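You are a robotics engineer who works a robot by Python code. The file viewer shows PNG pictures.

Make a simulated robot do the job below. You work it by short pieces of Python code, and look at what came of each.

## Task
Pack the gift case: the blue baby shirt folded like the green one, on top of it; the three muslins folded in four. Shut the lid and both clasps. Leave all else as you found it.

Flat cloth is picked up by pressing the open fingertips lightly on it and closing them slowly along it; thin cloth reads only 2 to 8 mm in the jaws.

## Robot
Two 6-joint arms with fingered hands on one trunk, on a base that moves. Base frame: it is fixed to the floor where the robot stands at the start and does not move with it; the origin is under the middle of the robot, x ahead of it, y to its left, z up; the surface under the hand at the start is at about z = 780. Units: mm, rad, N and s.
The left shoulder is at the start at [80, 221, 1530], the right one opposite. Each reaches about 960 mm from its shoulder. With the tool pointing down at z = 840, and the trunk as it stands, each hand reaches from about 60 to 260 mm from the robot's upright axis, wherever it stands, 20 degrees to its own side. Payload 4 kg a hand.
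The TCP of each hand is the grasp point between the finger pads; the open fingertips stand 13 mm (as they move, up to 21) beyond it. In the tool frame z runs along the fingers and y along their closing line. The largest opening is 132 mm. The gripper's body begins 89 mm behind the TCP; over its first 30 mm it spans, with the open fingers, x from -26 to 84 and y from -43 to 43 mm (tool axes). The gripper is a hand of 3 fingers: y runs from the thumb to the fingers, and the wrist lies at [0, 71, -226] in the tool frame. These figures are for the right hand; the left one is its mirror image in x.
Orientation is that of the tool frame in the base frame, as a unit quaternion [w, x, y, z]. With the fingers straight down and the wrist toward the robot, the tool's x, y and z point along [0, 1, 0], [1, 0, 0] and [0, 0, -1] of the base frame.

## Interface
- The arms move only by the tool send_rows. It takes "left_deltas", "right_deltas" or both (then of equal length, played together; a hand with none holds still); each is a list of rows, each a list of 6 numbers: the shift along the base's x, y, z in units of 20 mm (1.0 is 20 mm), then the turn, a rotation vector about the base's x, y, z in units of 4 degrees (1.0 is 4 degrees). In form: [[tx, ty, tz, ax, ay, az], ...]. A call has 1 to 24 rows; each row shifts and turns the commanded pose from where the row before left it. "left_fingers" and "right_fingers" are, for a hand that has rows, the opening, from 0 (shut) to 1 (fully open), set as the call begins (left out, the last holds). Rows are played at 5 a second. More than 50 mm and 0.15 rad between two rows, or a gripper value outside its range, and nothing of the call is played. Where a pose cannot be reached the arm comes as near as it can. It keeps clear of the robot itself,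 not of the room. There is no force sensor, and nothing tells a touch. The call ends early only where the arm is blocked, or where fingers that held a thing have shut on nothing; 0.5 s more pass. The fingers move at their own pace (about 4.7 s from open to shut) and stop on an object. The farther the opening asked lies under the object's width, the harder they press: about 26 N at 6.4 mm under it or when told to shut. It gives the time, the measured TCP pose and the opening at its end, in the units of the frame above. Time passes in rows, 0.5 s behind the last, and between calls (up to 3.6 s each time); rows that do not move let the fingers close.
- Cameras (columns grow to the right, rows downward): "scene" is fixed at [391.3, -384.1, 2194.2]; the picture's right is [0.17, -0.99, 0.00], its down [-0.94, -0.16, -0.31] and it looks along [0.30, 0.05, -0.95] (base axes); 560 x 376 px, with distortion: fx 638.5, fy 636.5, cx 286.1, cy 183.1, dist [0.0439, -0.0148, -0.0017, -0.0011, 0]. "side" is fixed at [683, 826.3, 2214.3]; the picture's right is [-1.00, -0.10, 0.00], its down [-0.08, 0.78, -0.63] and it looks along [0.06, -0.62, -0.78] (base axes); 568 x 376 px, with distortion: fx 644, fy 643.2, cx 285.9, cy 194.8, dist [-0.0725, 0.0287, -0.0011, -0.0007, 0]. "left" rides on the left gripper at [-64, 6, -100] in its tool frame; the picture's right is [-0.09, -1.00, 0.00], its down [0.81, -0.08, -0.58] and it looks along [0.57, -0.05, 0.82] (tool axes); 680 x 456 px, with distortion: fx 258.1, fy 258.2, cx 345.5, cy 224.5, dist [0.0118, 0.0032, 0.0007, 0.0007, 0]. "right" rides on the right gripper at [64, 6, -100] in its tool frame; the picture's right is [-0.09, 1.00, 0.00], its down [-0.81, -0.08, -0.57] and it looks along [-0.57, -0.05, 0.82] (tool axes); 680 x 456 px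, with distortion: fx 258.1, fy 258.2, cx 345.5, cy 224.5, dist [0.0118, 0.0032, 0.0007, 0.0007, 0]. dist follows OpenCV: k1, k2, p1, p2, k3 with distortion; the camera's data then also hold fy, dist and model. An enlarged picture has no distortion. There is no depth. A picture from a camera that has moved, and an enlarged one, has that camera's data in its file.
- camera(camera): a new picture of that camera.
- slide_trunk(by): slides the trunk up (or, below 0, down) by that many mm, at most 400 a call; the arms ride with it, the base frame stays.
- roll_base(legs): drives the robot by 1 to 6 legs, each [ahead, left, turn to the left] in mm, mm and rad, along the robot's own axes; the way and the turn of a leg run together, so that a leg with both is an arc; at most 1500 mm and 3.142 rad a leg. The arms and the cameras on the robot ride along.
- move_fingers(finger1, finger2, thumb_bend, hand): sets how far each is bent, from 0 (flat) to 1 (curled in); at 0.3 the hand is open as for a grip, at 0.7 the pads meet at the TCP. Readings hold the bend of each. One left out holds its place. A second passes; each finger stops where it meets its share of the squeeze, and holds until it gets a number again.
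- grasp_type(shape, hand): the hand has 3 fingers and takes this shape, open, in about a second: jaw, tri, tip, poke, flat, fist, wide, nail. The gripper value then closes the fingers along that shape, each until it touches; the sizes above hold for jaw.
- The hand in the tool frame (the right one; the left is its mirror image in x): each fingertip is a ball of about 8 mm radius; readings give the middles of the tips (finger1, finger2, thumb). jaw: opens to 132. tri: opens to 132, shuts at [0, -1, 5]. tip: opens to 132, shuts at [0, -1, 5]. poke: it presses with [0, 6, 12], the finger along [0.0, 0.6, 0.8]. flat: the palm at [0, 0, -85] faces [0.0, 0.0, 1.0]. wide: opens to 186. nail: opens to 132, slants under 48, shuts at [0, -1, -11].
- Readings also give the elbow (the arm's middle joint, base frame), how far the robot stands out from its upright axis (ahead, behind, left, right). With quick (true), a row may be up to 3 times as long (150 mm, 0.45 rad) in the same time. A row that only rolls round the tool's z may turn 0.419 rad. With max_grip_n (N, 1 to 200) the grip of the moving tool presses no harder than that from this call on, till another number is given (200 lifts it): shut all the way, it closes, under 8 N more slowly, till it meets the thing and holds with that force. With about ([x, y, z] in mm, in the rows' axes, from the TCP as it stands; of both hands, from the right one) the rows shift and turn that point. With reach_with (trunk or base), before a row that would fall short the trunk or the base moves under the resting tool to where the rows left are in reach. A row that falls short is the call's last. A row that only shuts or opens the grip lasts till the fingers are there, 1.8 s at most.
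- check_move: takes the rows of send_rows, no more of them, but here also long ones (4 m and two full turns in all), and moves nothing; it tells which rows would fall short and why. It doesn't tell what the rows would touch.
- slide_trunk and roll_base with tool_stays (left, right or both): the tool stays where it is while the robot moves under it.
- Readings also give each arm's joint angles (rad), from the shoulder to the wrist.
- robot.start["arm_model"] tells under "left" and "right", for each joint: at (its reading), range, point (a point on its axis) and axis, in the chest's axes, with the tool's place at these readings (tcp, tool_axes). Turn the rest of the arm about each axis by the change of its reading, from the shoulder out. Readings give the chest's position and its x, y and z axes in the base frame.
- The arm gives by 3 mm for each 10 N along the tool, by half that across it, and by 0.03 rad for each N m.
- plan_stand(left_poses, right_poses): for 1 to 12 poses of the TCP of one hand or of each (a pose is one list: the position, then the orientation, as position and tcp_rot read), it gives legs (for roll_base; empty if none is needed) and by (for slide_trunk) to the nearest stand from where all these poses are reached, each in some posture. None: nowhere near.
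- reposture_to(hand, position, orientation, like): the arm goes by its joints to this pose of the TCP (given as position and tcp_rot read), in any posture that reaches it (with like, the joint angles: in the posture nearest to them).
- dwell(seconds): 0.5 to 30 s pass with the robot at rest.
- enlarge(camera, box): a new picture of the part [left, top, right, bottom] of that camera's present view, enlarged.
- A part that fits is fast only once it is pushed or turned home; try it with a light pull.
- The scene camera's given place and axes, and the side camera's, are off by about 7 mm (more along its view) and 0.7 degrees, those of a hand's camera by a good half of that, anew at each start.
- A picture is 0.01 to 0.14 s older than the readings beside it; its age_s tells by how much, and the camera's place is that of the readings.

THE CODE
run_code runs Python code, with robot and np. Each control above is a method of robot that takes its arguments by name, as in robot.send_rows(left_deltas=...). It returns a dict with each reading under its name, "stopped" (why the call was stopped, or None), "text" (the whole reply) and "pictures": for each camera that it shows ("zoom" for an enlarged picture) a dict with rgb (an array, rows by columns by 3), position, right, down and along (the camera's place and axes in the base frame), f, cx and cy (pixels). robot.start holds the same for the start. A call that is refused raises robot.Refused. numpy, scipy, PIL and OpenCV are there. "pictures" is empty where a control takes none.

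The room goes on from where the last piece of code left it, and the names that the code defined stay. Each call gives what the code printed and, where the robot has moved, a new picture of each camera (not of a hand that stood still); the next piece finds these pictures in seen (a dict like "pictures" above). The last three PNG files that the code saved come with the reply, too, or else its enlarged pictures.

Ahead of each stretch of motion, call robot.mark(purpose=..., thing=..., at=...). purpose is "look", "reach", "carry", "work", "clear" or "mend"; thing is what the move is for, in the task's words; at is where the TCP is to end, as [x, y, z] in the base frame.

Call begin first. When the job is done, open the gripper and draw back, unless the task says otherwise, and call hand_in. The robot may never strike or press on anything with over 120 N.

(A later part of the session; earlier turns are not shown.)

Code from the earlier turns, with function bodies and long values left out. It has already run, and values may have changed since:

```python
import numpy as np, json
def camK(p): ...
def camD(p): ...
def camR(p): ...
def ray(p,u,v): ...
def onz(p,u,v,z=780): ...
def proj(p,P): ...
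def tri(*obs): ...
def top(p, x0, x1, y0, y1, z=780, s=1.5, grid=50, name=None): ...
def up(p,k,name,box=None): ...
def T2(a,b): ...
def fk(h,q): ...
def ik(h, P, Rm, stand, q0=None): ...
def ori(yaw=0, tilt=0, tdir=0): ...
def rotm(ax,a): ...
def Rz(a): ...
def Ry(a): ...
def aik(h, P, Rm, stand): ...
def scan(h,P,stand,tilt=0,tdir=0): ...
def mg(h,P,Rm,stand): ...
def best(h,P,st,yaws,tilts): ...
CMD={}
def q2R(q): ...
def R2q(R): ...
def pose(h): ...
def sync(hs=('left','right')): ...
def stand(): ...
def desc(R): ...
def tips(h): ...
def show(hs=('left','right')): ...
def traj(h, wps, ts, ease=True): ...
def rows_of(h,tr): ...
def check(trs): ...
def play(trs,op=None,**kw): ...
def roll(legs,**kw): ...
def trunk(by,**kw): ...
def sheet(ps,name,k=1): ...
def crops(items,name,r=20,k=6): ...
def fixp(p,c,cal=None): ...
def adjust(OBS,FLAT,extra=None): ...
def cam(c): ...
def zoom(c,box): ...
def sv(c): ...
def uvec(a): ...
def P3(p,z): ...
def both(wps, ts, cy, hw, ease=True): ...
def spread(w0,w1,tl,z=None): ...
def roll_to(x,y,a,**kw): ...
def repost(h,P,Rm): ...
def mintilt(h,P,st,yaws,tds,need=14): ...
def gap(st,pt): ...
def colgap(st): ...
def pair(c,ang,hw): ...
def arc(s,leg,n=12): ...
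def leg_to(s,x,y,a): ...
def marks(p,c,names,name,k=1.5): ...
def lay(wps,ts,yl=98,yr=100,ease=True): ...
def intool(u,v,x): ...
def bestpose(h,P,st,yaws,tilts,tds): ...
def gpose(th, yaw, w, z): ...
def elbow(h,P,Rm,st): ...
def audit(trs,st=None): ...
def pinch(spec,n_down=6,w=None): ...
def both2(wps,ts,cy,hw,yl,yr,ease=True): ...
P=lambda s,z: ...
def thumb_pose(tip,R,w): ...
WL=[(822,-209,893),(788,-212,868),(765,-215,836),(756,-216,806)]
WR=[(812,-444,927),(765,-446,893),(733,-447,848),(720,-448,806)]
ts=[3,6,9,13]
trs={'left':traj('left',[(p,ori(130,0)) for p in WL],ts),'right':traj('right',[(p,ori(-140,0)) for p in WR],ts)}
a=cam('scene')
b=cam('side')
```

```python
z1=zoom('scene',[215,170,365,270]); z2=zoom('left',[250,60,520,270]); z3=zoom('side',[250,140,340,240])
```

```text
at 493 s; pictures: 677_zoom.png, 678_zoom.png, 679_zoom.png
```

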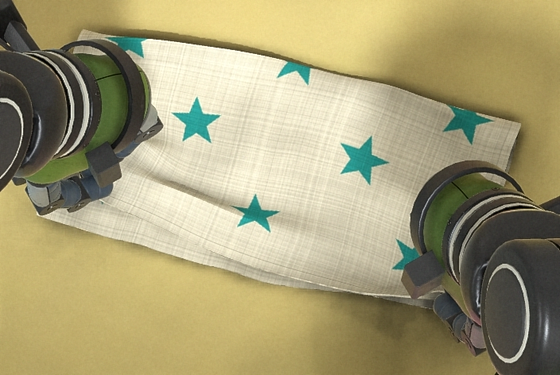

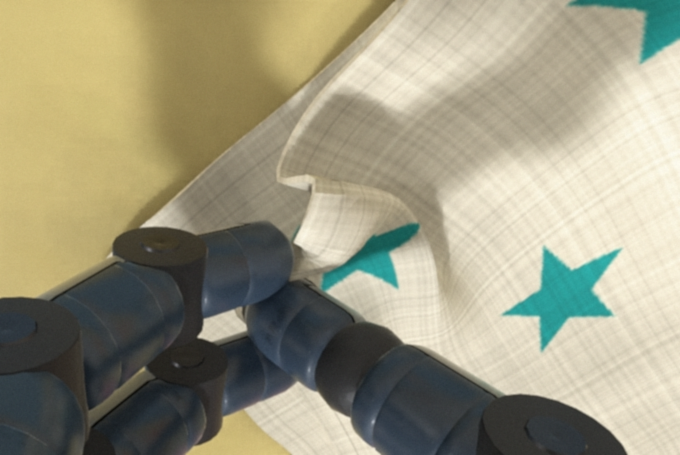

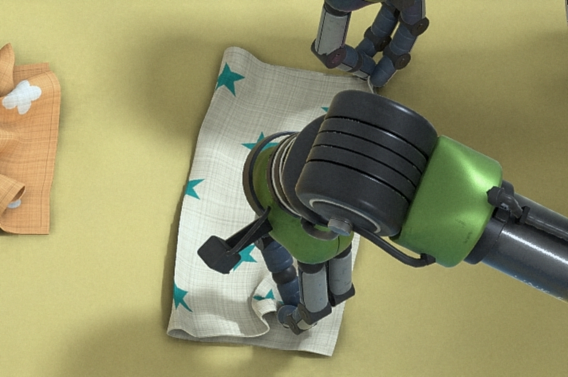

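```python
robot.mark(purpose='work',thing='star muslin',at=[741,-213,802])
trs={'left':traj('left',[((744,-214,805),None),((740,-213,800.5),None)],[2,4]),'right':traj('right',[((719,-449,803),None),((719,-449,799.5),None)],[2,4])}
play(trs); show()
z1=zoom('scene',[215,170,365,270]); z2=zoom('left',[250,60,520,270]); z3=zoom('side',[250,140,340,240])
```

```text
t 494.6 stopped None stand [ 1.7770e+02 -3.2160e+02  1.0000e-03  1.2819e+03]
left [ 739.4 -212.5  802.3] err [-0.6  0.5  1.8] (130.2, 0.3, -25) open 0.0 bend [0.72, 0.74, 0.72] tips [[-11.8, 4.5, 5.2], [12.5, -2.7, 3.8], [0.1, -4.5, 3.4]] tipz [797.1 798.5 798.9] q [-0.148, 0.194, 0.0, 1.805, 0.447, -1.445, 2.484]
right [ 717.2 -449.4  801.1] err [-1.8 -0.4  1.6] (-140.4, 0.3, -179) open 0.0 bend [0.74, 0.72, 0.74] tips [[12.0, 0.2, 2.8], [-12.7, 2.9, 5.4], [0.1, -1.9, 0.3]] tipz [798.3 795.7 800.8] q [-0.101, 0.11, 0.0, 1.911, 0.368, -1.424, 2.616]
at 495 s; pictures: scene, right, left, side, 681_zoom.png, 682_zoom.png, 683_zoom.png
```

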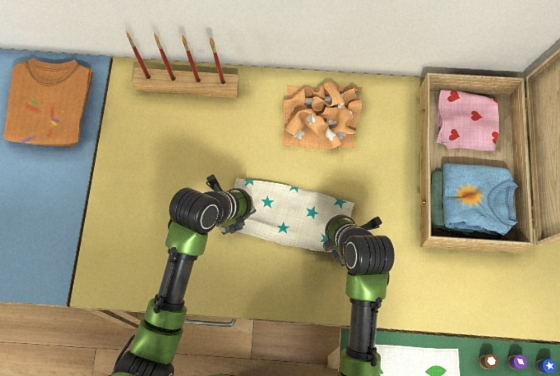

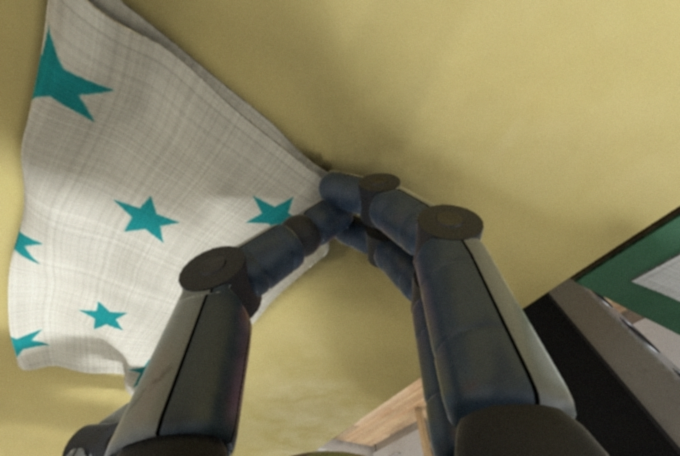

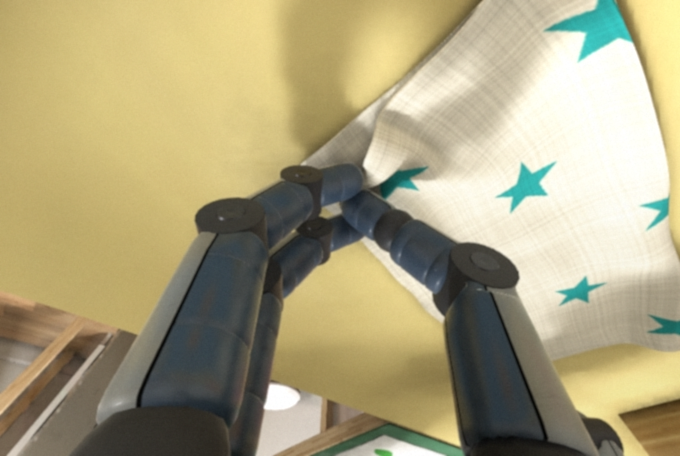

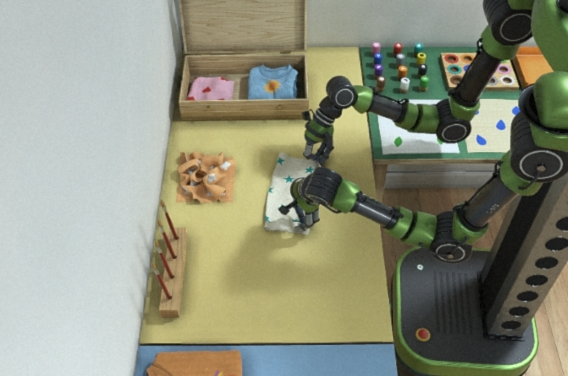

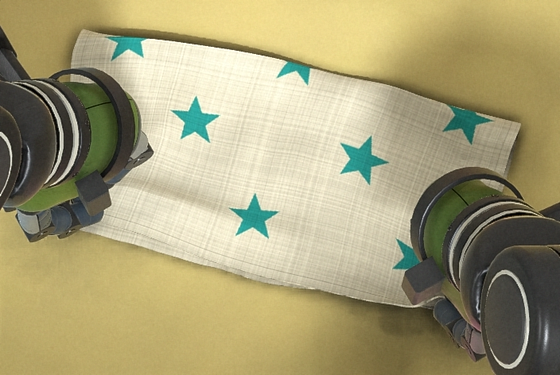

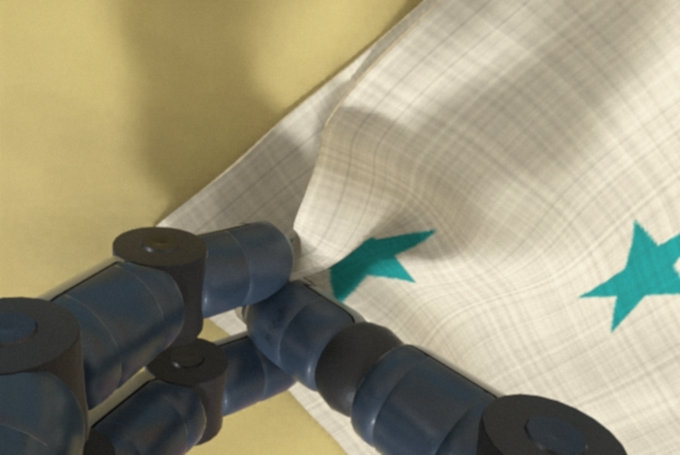

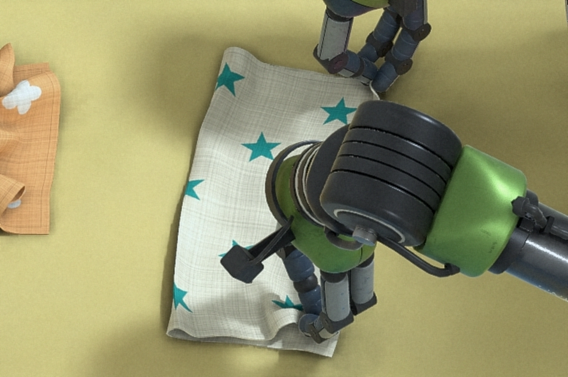

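```python
robot.mark(purpose='clear',thing='star muslin',at=[810,-70,905])
pl=CMD['left'][0]; pr=CMD['right'][0]
trs={'left':traj('left',[(pl+[-1,4,0],None),(pl+[-1,5,1],None)],[3,6],ease=False),'right':traj('right',[(pr+[0,-1,0],None),(pr+[0,-1,1],None)],[3,6],ease=False)}
play(trs,op={'left':28,'right':28}); show()
pl=CMD['left'][0]; pr=CMD['right'][0]
trs={'left':traj('left',[(pl+[0,4,22],None),((760,-165,872),None),((810,-70,905),ori(135))],[3,7,13]),
     'right':traj('right',[(pr+[0,-1,22],None),((722,-455,860),ori(-132)),((735,-452,890),ori(-115))],[3,7,13])}
audit(trs); play(trs); show()
a=cam('scene'); b=cam('side')
top(a,650,950,-520,-140,z=785,s=2,name='ta.png'); top(b,650,950,-520,-140,z=785,s=2,name='tb.png')
```

```text
t 496.1 stopped None stand [ 1.7770e+02 -3.2160e+02  1.0000e-03  1.2819e+03]
left [ 737.9 -207.4  803.2] err [-1.1  0.6  1.7] (130.2, 0.3, -25) open 28.2 bend [0.61, 0.62, 0.61] tips [[-11.9, 22.1, 5.0], [12.8, 22.6, 4.9], [-0.4, -23.0, 3.9]] tipz [798.1 798.2 799.4] q [-0.136, 0.188, 0.0, 1.813, 0.452, -1.454, 2.477]
right [ 717.1 -450.8  802.3] err [-1.9 -0.8  1.8] (-140.4, 0.3, -179) open 28.5 bend [0.62, 0.61, 0.61] tips [[12.3, 22.0, 5.4], [-12.4, 23.1, 4.9], [0.7, -24.8, 4.2]] tipz [796.9 797.5 798. ] q [-0.098, 0.11, 0.0, 1.915, 0.37, -1.428, 2.615]
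left rows 13 max step 22.6 mm 0.016 rad min margin 0.31 at row 11 min slack 191 [ 0.14  0.46  0.    1.73  0.55 -1.7   2.42]
right rows 13 max step 11.2 mm 0.054 rad min margin 0.22 at row 12 min slack 241 [-0.06  0.31  0.    1.91  0.62 -1.79  2.34]
    left lowest elbow [ 369. -114.  922.] row 0 
    right lowest elbow [ 343. -532.  915.] row 0 
t 499.1 stopped None stand [ 1.7770e+02 -3.2160e+02  1.0000e-03  1.2819e+03]
left [809.  -68.8 906.4] err [-1.   1.2  1.4] (134.9, 0.4, -34) open 28.2 bend [0.61, 0.62, 0.61] tips [[-11.9, 22.1, 5.0], [12.8, 22.6, 4.9], [-0.4, -23.0, 3.9]] tipz [901.3 901.3 902.7] q [0.15, 0.466, 0.0, 1.73, 0.557, -1.703, 2.416]
right [ 733.6 -451.9  891.6] err [-1.4  0.1  1.6] (-115.2, 0.2, -58) open 28.5 bend [0.62, 0.61, 0.61] tips [[12.3, 22.0, 5.4], [-12.4, 23.1, 4.9], [0.7, -24.8, 4.2]] tipz [886.3 886.7 887.4] q [-0.044, 0.304, 0.0, 1.939, 0.621, -1.812, 2.347]
at 499 s; pictures: scene, right, left, side, ta.png, tb.png
```

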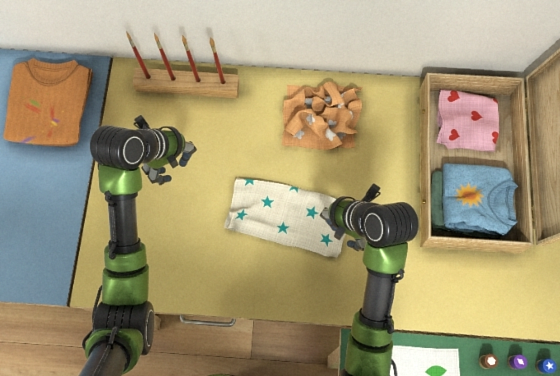

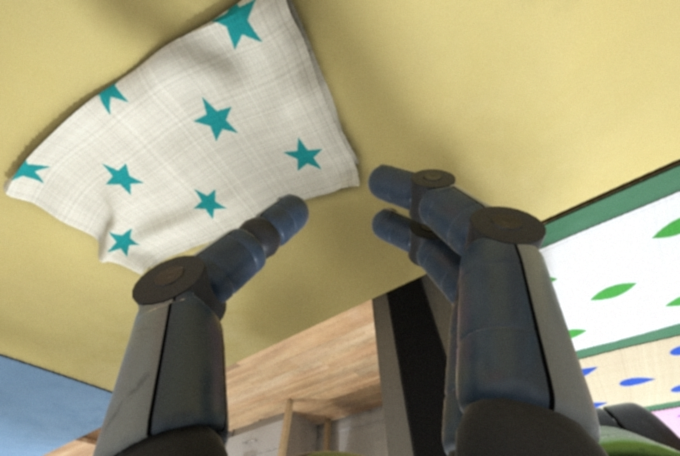

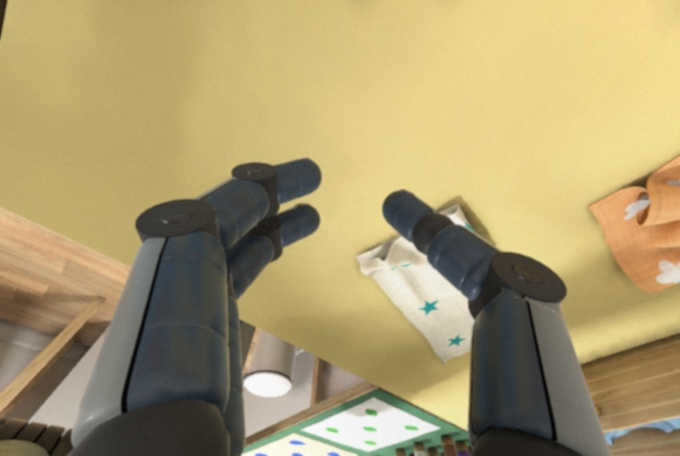

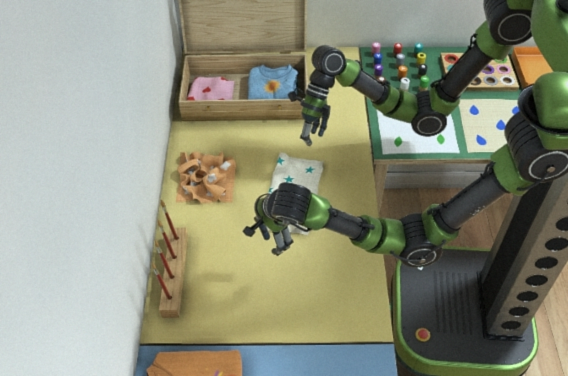

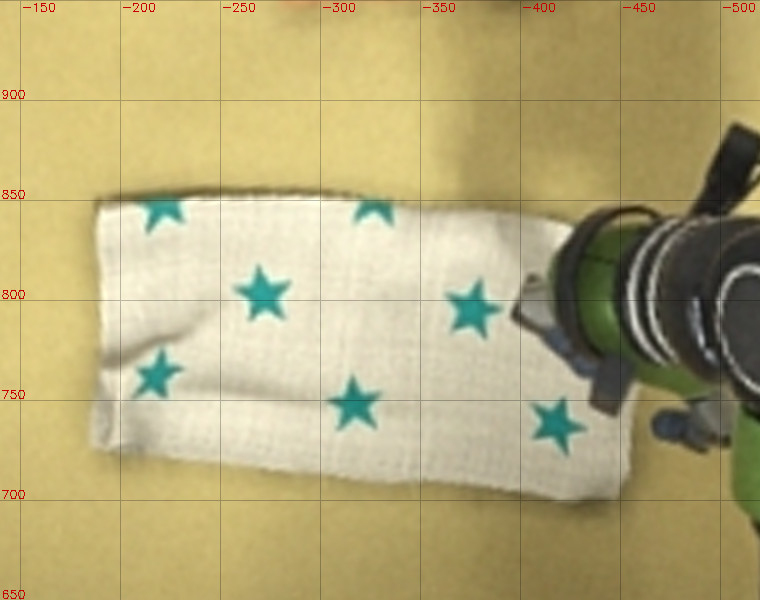

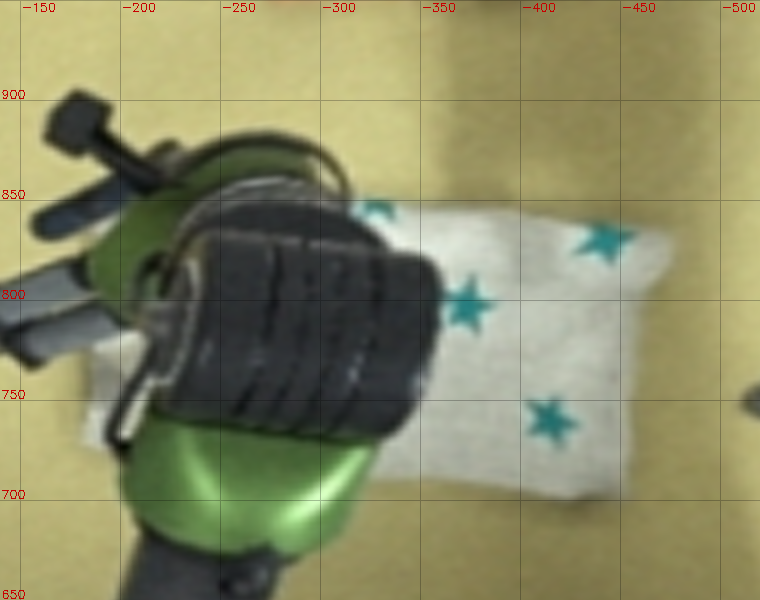

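```python
z1=zoom('scene',[215,170,365,270]); z2=zoom('left',[330,170,520,330]); z3=zoom('right',[0,0,400,290])
```

```text
at 499 s; pictures: 690_zoom.png, 691_zoom.png, 692_zoom.png
```

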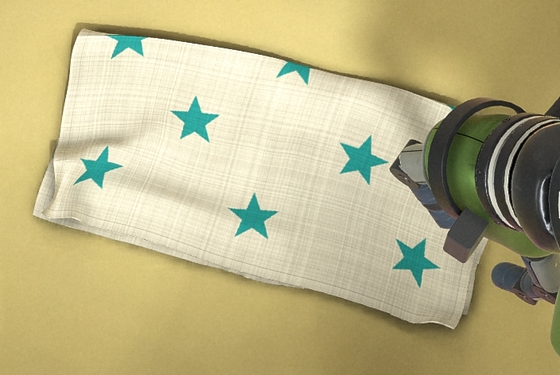

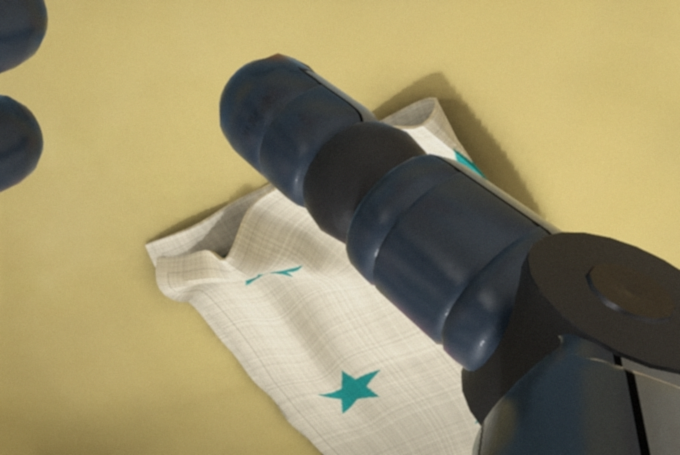

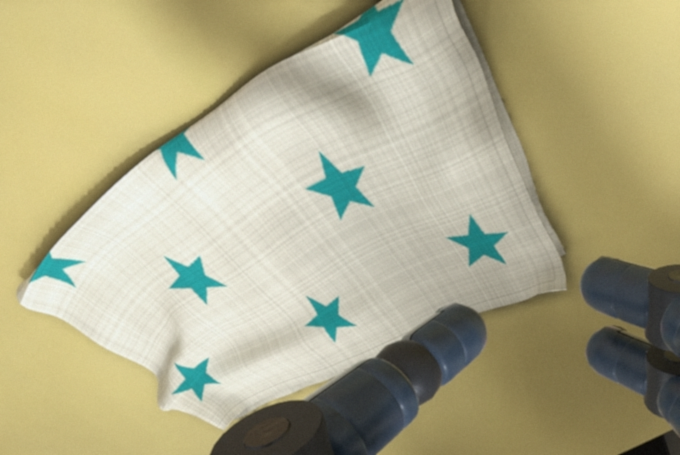

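```python
g=np.array([793.5,-324.5,792.0]); R=ori(-100)
robot.mark(purpose='reach',thing='star muslin',at=g.tolist())
trs={'right':traj('right',[((770,-370,868),ori(-105)),(g+[0,0,32],R)],[6,11])}
audit(trs); play(trs,op={'right':46})
pinch({'right':(g,R,np.zeros(3))},n_down=5)
robot.mark(purpose='work',thing='star muslin',at=[793,-324,860])
trs={'right':traj('right',[(g+[0,0,68],ori(-97))],[7])}
play(trs); show(['right'])
z1=zoom('scene',[215,150,365,270]); z3=zoom('side',[240,130,350,250])
```

```text
right rows 11 max step 18.4 mm 0.032 rad min margin 0.22 at row 0 min slack 130 [-0.07  0.32  0.    1.89  0.62 -1.78  2.34]
    right lowest elbow [ 415. -530.  939.] row 0 
right rows 5 max step 10.7 mm 0.000 rad min margin 0.46 at row 0 min slack 117 [-0.27  0.48  0.    1.42  0.62 -1.55  2.12]
    right lowest elbow [ 454. -487.  965.] row 4 
t 503.0 stopped None stand [ 1.7770e+02 -3.2160e+02  1.0000e-03  1.2821e+03]
right [ 792.  -324.4  795.5] err [-1.5  0.1  3.5] (-100.4, 0.3, -159) open 46.1 bend [0.56, 0.56, 0.56] tips [[11.5, 30.8, 5.0], [-12.7, 30.8, 5.4], [0.4, -31.7, 4.0]] tipz [790.5 790.2 791.4] q [-0.265, 0.45, 0.0, 1.412, 0.618, -1.522, 2.101]
t 507.5 stopped None stand [ 1.777e+02 -3.216e+02  1.000e-03  1.282e+03]
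right [ 792.6 -324.4  795.9] err [-0.9  0.1  3.9] (-100.4, 0.1, -95) open 0.0 bend [0.7, 0.71, 0.7] tips [[11.6, 8.3, 6.2], [-12.0, 7.6, 5.1], [-0.3, -6.8, 3.8]] tipz [789.7 790.8 792.1] q [-0.265, 0.45, 0.0, 1.412, 0.616, -1.522, 2.101]
t 509.4 stopped None stand [ 1.7770e+02 -3.2160e+02  1.0000e-03  1.2819e+03]
right [ 792.6 -324.7  861.5] err [-0.9 -0.2  1.5] (-97.3, 0.3, 131) open 0.0 bend [0.71, 0.71, 0.71] tips [[11.6, 7.1, 5.3], [-11.9, 6.4, 4.8], [0.0, -5.4, 2.7]] tipz [856.1 856.7 858.8] q [-0.26, 0.506, 0.0, 1.518, 0.646, -1.686, 2.154]
at 509 s; pictures: scene, right, side, 697_zoom.png, 698_zoom.png
```

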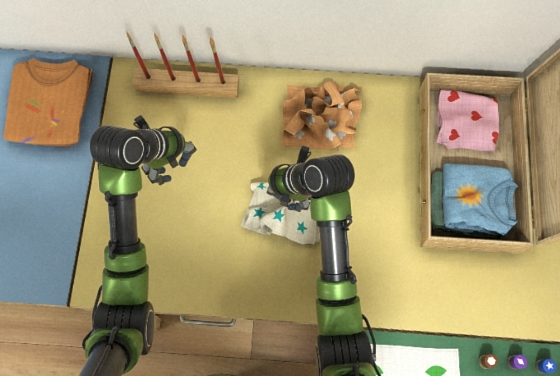

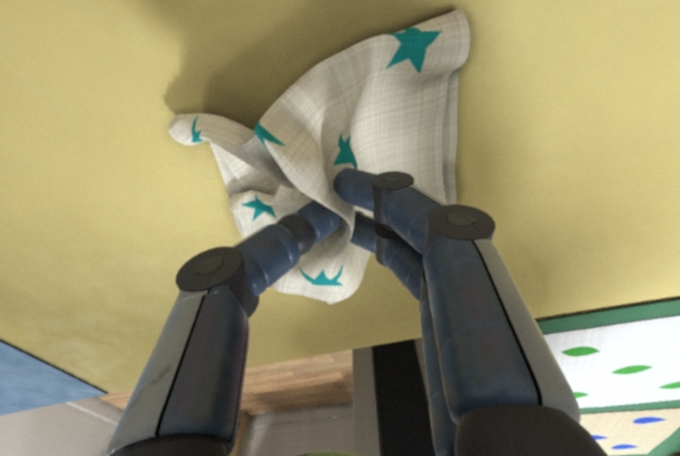

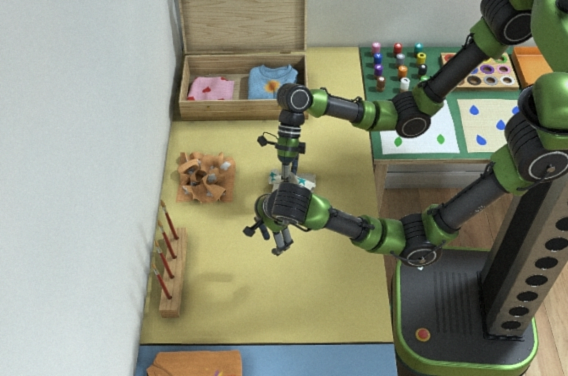

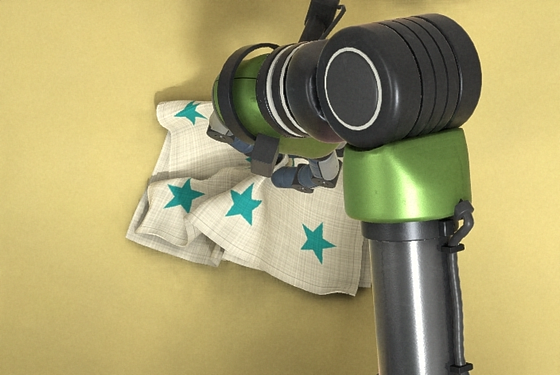

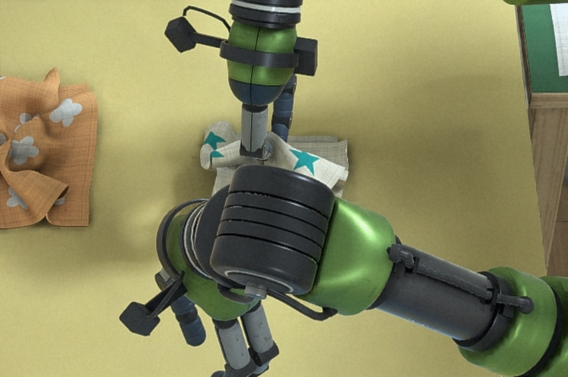

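```python
z1=zoom('scene',[235,175,330,255]); z3=zoom('right',[150,0,490,320]); z2=zoom('left',[400,170,600,330])
```

```text
at 509 s; pictures: 700_zoom.png, 701_zoom.png, 702_zoom.png
```

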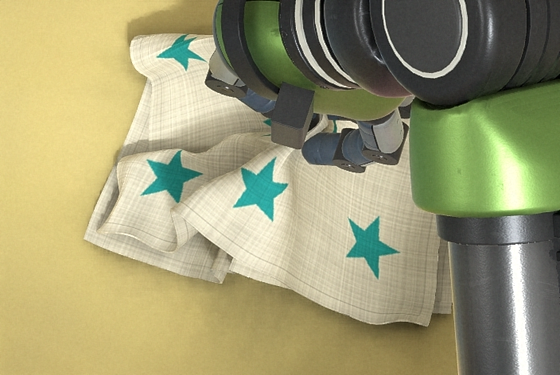

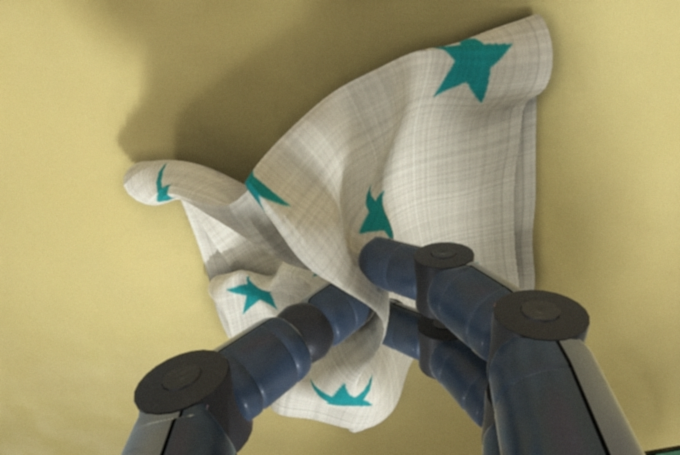

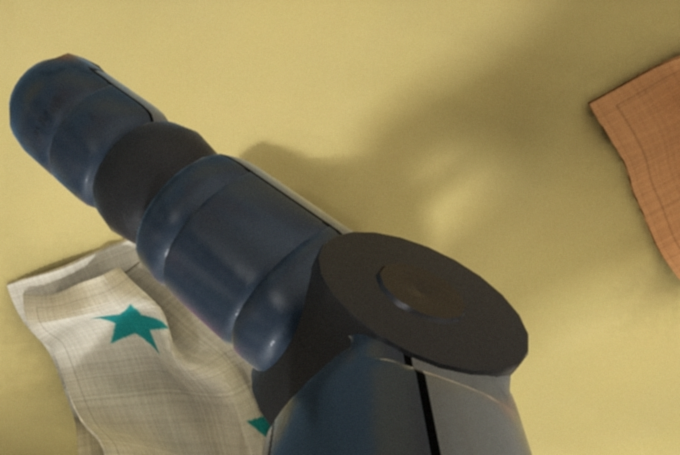

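```python
robot.mark(purpose='work',thing='star muslin',at=[793,-330,975])
trs={'right':traj('right',[((793,-326,915),ori(-100,2)),((795,-335,975),ori(-108,6))],[5,10])}
audit(trs); play(trs); show(['right'])
z1=zoom('scene',[215,130,365,270]); z3=zoom('side',[230,110,360,250]); z2=zoom('left',[400,170,600,330])
```

```text
right rows 10 max step 13.9 mm 0.035 rad min margin 0.24 at row 9 min slack 144 [-0.28  0.57  0.    1.75  0.55 -1.76  2.39]
    right lowest elbow [ 471. -482.  977.] row 0 
t 511.9 stopped None stand [ 1.7770e+02 -3.2160e+02  1.0000e-03  1.2819e+03]
right [ 793.5 -334.8  976.2] err [-1.5  0.2  1.2] (-108.1, 5.7, 2) open 0.0 bend [0.71, 0.71, 0.71] tips [[11.6, 7.1, 5.3], [-11.9, 6.4, 4.8], [0.0, -5.4, 2.7]] tipz [971.8 970.1 973.7] q [-0.265, 0.567, 0.0, 1.785, 0.559, -1.787, 2.405]
at 512 s; pictures: scene, right, side, 704_zoom.png, 705_zoom.png, 706_zoom.png
```

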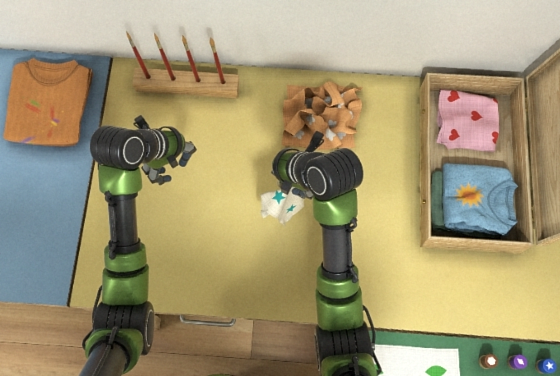

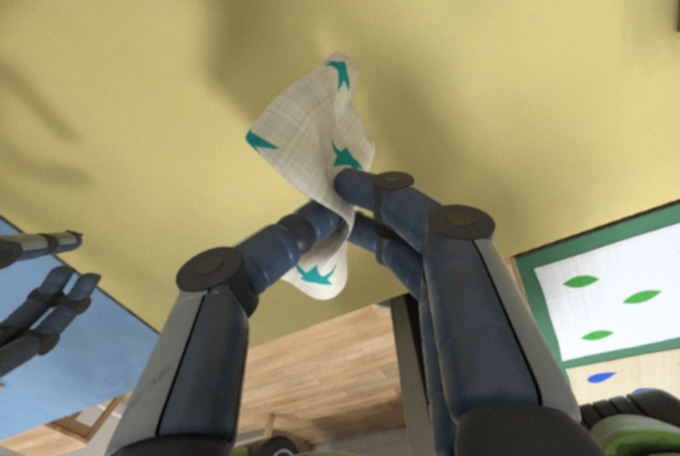

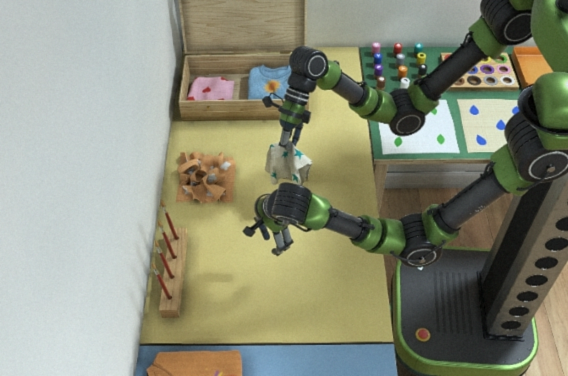

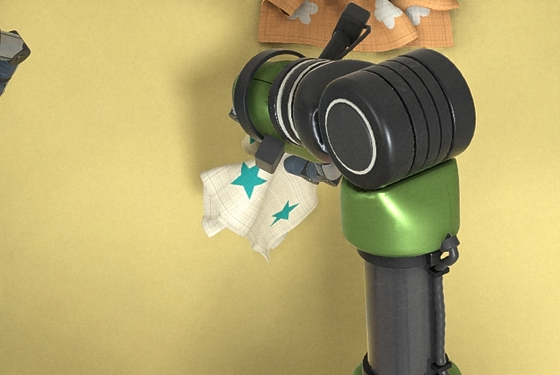

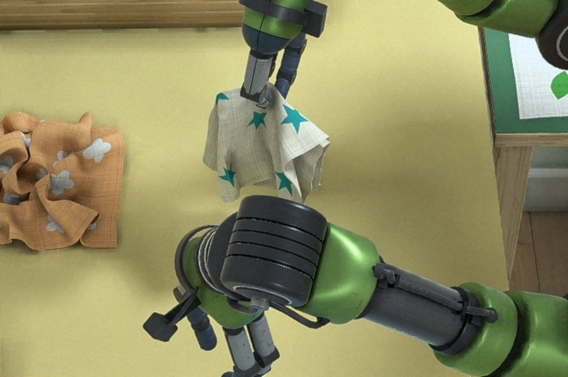

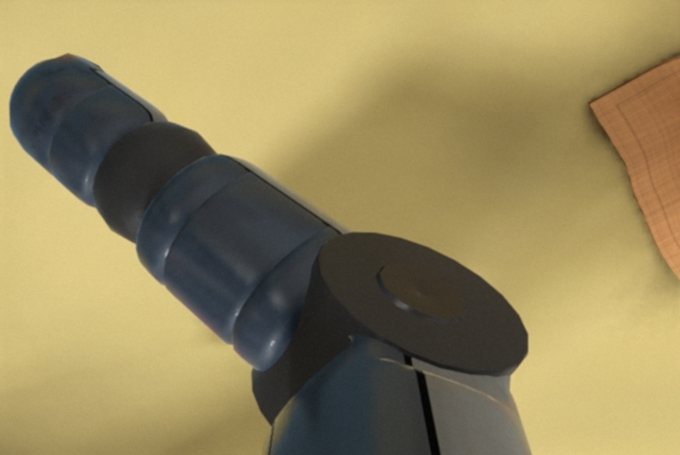

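```python
robot.mark(purpose='carry',thing='star muslin',at=[1100,-716,826])
trs={'right':traj('right',[((835,-480,1025),ori(-132,20)),((885,-640,1025),ori(-162,36)),((905,-727,995),ori(-175,42,5))],[7,14,20]),
     'left':traj('left',[((880,-170,925),ori(137)),((945,-270,915),ori(138))],[10,20])}
audit(trs); c=check(trs)
if 'every row is in reach' in c['text']:
    play(trs); show()
    z1=zoom('scene',[390,110,540,260]); z3=zoom('side',[170,20,330,130])
```

```text
right rows 20 max step 27.2 mm 0.089 rad min margin 0.25 at row 0 min slack 206 [-0.26  0.57  0.    1.78  0.55 -1.76  2.4 ]
left rows 20 max step 13.4 mm 0.004 rad min margin 0.32 at row 0 min slack 60 [ 0.15  0.48  0.    1.69  0.55 -1.69  2.42]
    right lowest elbow [ 426. -618.  953.] row 19 
    left lowest elbow [465. -70. 968.] row 0 
every row is in reach
left fingertips at the last pose, as now bent (base frame): [[935.0, -245.0, 911.0], [919.0, -263.0, 911.0], [961.0, -284.0, 913.0]]
right fingertips at the last pose, as now bent (base frame): [[904.0, -739.0, 988.0], [902.0, -715.0, 988.0], [910.0, -726.0, 998.0]]
t 517.6 stopped None stand [ 1.7770e+02 -3.2160e+02  1.0000e-03  1.2819e+03]
left [ 943.5 -268.4  916.5] err [-1.5  1.6  1.5] (138.0, 0.1, 24) open 28.2 bend [0.61, 0.62, 0.61] tips [[-11.9, 22.1, 5.0], [12.8, 22.6, 4.9], [-0.4, -23.0, 3.9]] tipz [911.5 911.6 912.6] q [-0.201, 0.848, 0.0, 1.075, 0.346, -1.309, 2.62]
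right [ 903.9 -726.6  996.1] err [-1.1  0.4  1.1] (-175.2, 42.1, 5) open 0.0 bend [0.71, 0.71, 0.71] tips [[11.6, 7.1, 5.3], [-11.9, 6.4, 4.8], [0.4, -5.4, 2.8]] tipz [987.4 988.3 997.6] q [0.447, 0.4, 0.0, 1.787, 0.689, -0.899, 2.594]
at 518 s; pictures: scene, right, left, side, 710_zoom.png, 711_zoom.png
```

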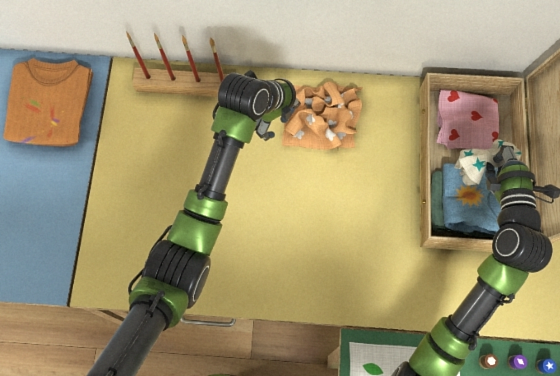

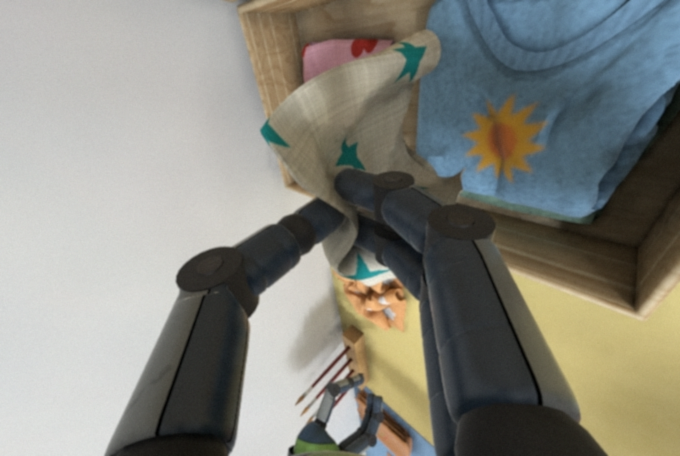

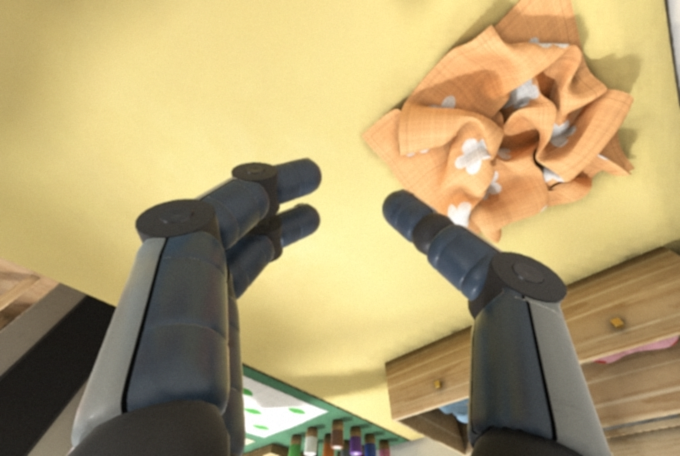

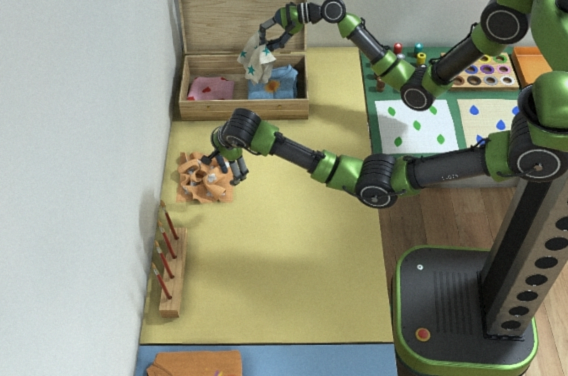

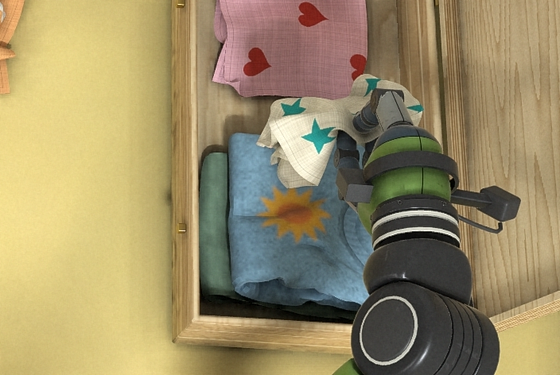

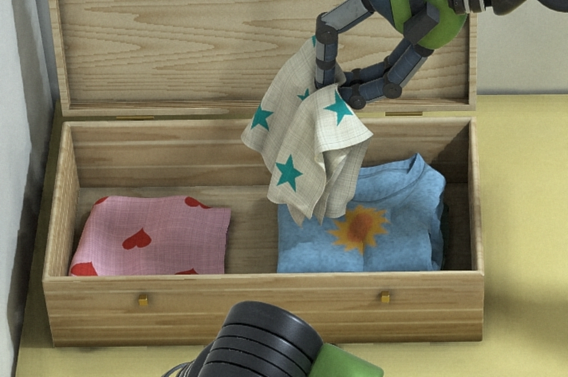

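```python
trs={'right':traj('right',[((922,-727,957),ori(-175,36,5)),((952,-725,934),ori(-175,31,5)),((1002,-722,910),ori(-175,27,5))],[4,8,14])}
audit(trs); c=check(trs)
if 'every row is in reach' in c['text']:
    play(trs); show(['right'])
    z1=zoom('scene',[390,70,540,220]); z3=zoom('side',[170,20,330,130])
```

```text
right rows 14 max step 12.0 mm 0.028 rad min margin 0.41 at row 7 min slack 78 [ 0.37  0.55  0.    1.45  0.57 -0.88  2.6 ]
    right lowest elbow [ 427. -618.  954.] row 0 
every row is in reach
right fingertips at the last pose, as now bent (base frame): [[999.0, -734.0, 904.0], [997.0, -710.0, 904.0], [1006.0, -721.0, 911.0]]
t 521.0 stopped None stand [ 1.7770e+02 -3.2160e+02  1.0000e-03  1.2819e+03]
right [1000.6 -721.1  910.4] err [-1.4  0.9  0.4] (-175.0, 27.0, 5) open 0.0 bend [0.71, 0.71, 0.71] tips [[11.6, 7.1, 5.3], [-11.9, 6.4, 4.8], [0.4, -5.4, 2.8]] tipz [902.4 903.2 910.4] q [0.339, 0.684, 0.0, 1.194, 0.545, -0.817, 2.58]
at 521 s; pictures: scene, right, side, 715_zoom.png, 716_zoom.png
```

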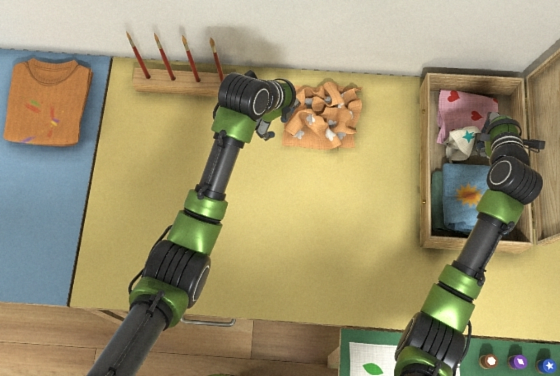

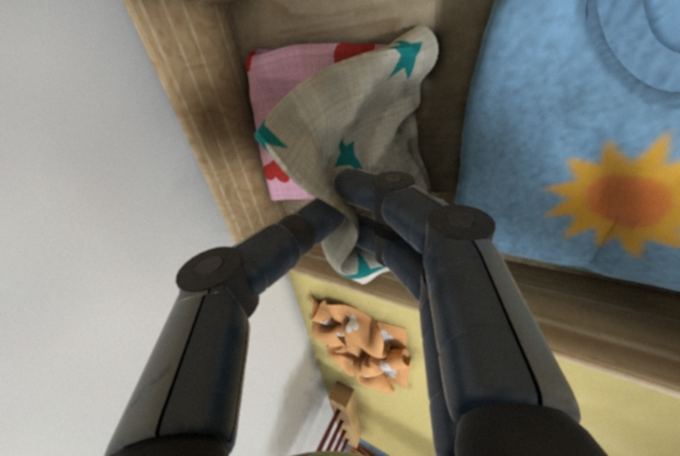

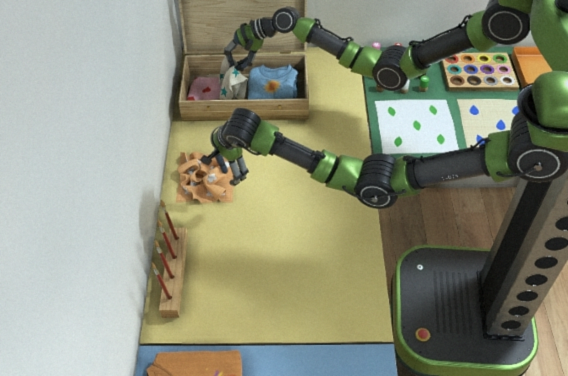

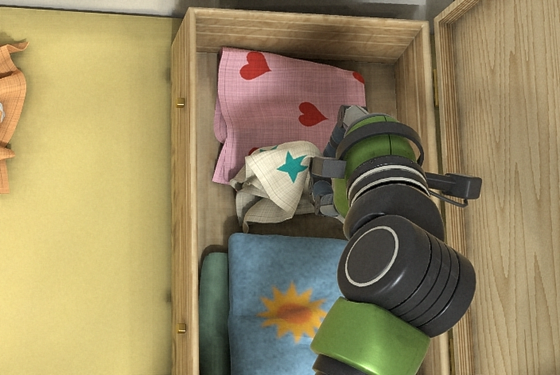

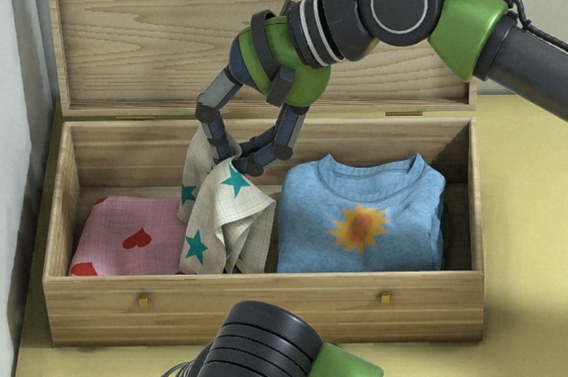

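```python
z1=zoom('scene',[430,115,500,170]); z3=zoom('side',[205,55,270,105]); z2=zoom('right',[230,10,480,290])
```

```text
at 522 s; pictures: 718_zoom.png, 719_zoom.png, 720_zoom.png
```

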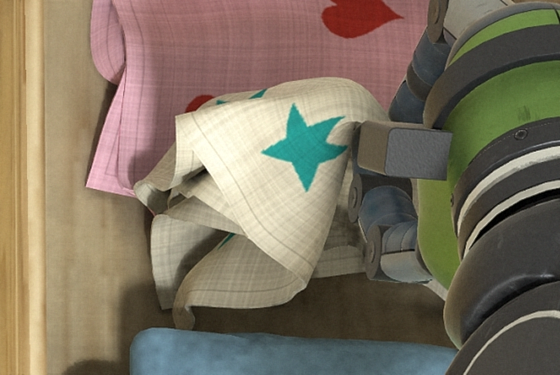

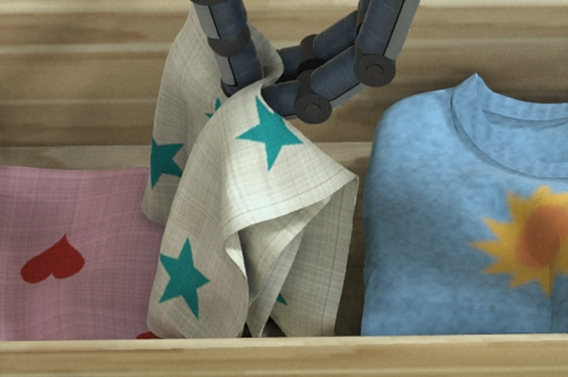

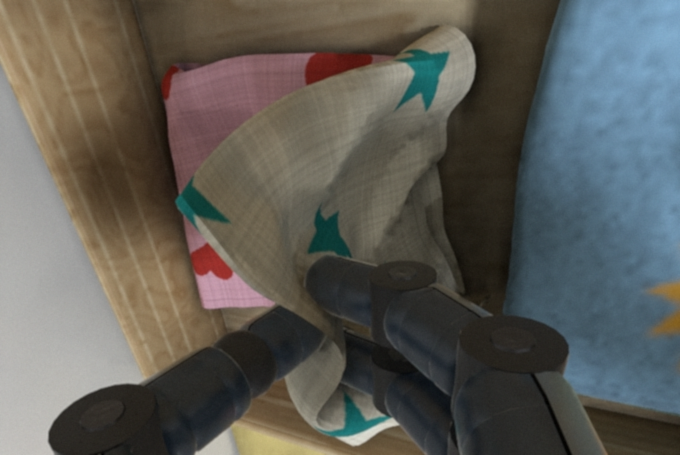

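```python
for uv in [(145,215),(160,224),(148,330),(195,340),(335,330),(355,178),(225,215)]:
    print(uv,[onz(z3,*uv,z).round(0) for z in (790,800,830)])
print('scene')
for uv in [(135,188),(160,305),(185,328),(300,290),(177,115),(87,187)]:
    print(uv,[onz(z1,*uv,z).round(0) for z in (790,800,830)])
print(tri((z3,225,215),(z1,177,115)), tri((z3,355,178),(z1,300,290)), tri((z3,268,135),(z1,300,147)))
for uv in [(465,35),(462,288),(180,200),(165,70),(203,305)]:
    print(uv,[onz(z2,*uv,z).round(0) for z in (790,800,830)])
```

```text
(145, 215) [array([1064., -759.,  790.]), array([1061., -748.,  800.]), array([1053., -714.,  830.])]
(160, 224) [array([1056., -754.,  790.]), array([1053., -742.,  800.]), array([1046., -709.,  830.])]
(148, 330) [array([1050., -686.,  790.]), array([1048., -675.,  800.]), array([1040., -643.,  830.])]
(195, 340) [array([1029., -681.,  790.]), array([1027., -671.,  800.]), array([1020., -639.,  830.])]
(335, 330) [array([ 970., -693.,  790.]), array([ 968., -682.,  800.]), array([ 962., -650.,  830.])]
(355, 178) [array([ 974., -791.,  790.]), array([ 972., -780.,  800.]), array([ 966., -746.,  830.])]
(225, 215) [array([1028., -762.,  790.]), array([1026., -751.,  800.]), array([1019., -717.,  830.])]
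scene
(135, 188) [array([1015., -657.,  790.]), array([1011., -655.,  800.]), array([ 997., -649.,  830.])]
(160, 305) [array([ 973., -670.,  790.]), array([ 969., -668.,  800.]), array([ 957., -662.,  830.])]
(185, 328) [array([ 966., -679.,  790.]), array([ 962., -677.,  800.]), array([ 950., -671.,  830.])]
(300, 290) [array([ 987., -717.,  790.]), array([ 983., -714.,  800.]), array([ 970., -707.,  830.])]
(177, 115) [array([1045., -669.,  790.]), array([1040., -667.,  800.]), array([1026., -661.,  830.])]
(87, 187) [array([1013., -641.,  790.]), array([1008., -639.,  800.]), array([ 995., -633.,  830.])]
(array([1001.9, -650. ,  888.8]), [2.6, 2.6]) (array([ 955.7, -698.6,  870.2]), [2.5, 2.5]) (array([ 989.9, -686.8,  901.8]), [1.2, 1.2])
(465, 35) [array([ 998., -786.,  790.]), array([ 996., -786.,  800.]), array([ 989., -787.,  830.])]
(462, 288) [array([ 980., -680.,  790.]), array([ 979., -685.,  800.]), array([ 975., -702.,  830.])]
(180, 200) [array([1165., -701.,  790.]), array([1155., -705.,  800.]), array([1124., -718.,  830.])]
(165, 70) [array([1155., -772.,  790.]), array([1145., -773.,  800.]), array([1116., -775.,  830.])]
(203, 305) [array([1166., -621.,  790.]), array([1155., -629.,  800.]), array([1124., -654.,  830.])]
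at 522 s; pictures: none, as the robot has not moved
```

```python
for z in (795,805,815,825,835,850):
    p=onz(z3,150,218,z); print(z,p.round(0),proj(z2,p[None]).round(0),proj(z1,p[None]).round(0), np.linalg.norm(p-pose('right')[0]).round(0))
print('crest',tri((z3,192,8),(z2,180,203)))
for z in (815,825,835,850):
    p=onz(z3,160,163,z); print('star',z,p.round(0),proj(z2,p[None]).round(0))
print(tri((z3,183,275),(z1,240,92)))
```

```text
795 [1060. -751.  795.] [[318. 126.]] [[420. 108.]] 133.0
805 [1057. -740.  805.] [[314. 156.]] [[396.  98.]] 121.0
815 [1054. -729.  815.] [[310. 187.]] [[372.  89.]] 110.0
825 [1052. -718.  825.] [[305. 218.]] [[347.  79.]] 100.0
835 [1049. -707.  835.] [[301. 249.]] [[322.  70.]] 91.0
850 [1045. -690.  850.] [[294. 297.]] [[284.  55.]] 81.0
crest (array([1034.2, -754. ,  913.6]), [2.8, 2.8])
star 815 [1056. -765.  815.] [[303.  99.]]
star 825 [1053. -754.  825.] [[299. 134.]]
star 835 [1050. -742.  835.] [[294. 169.]]
star 850 [1046. -725.  850.] [[286. 223.]]
(array([1034.2, -680.1,  830.7]), [3.7, 3.7])
at 522 s; pictures: none, as the robot has not moved
```

```python
trs={'right':traj('right',[((990,-722,936),ori(-178,24,5)),((955,-724,938),ori(-184,17,5)),((952,-724,922),ori(-185,16,5)),((962,-724,900),ori(-185,18,5))],[4,8,10,14])}
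audit(trs); c=check(trs)
if 'every row is in reach' in c['text']:
    robot.mark(purpose='carry',thing='star muslin',at=[1100,-716,826])
    play(trs); show(['right'])
    z1=zoom('scene',[425,110,515,190]); z3=zoom('side',[195,45,285,110])
```

```text
right rows 14 max step 11.7 mm 0.043 rad min margin 0.08 at row 9 min slack 79 [ 0.31  0.67  0.    1.32  0.25 -1.04  2.92]
    right lowest elbow [ 506. -622. 1010.] row 11 
every row is in reach
right fingertips at the last pose, as now bent (base frame): [[955.0, -735.0, 894.0], [957.0, -711.0, 895.0], [966.0, -724.0, 899.0]]
t 524.8 stopped None stand [ 1.7770e+02 -3.2160e+02  1.0000e-03  1.2819e+03]
right [ 960.7 -723.5  900.8] err [-1.3  0.5  0.8] (174.7, 17.9, 6) open 0.0 bend [0.71, 0.71, 0.71] tips [[11.6, 7.1, 5.3], [-11.9, 6.4, 4.8], [0.4, -5.4, 2.8]] tipz [892.9 895.  899.7] q [0.325, 0.649, 0.0, 1.299, 0.279, -0.974, 2.902]
at 525 s; pictures: scene, right, side, 723_zoom.png, 724_zoom.png
```

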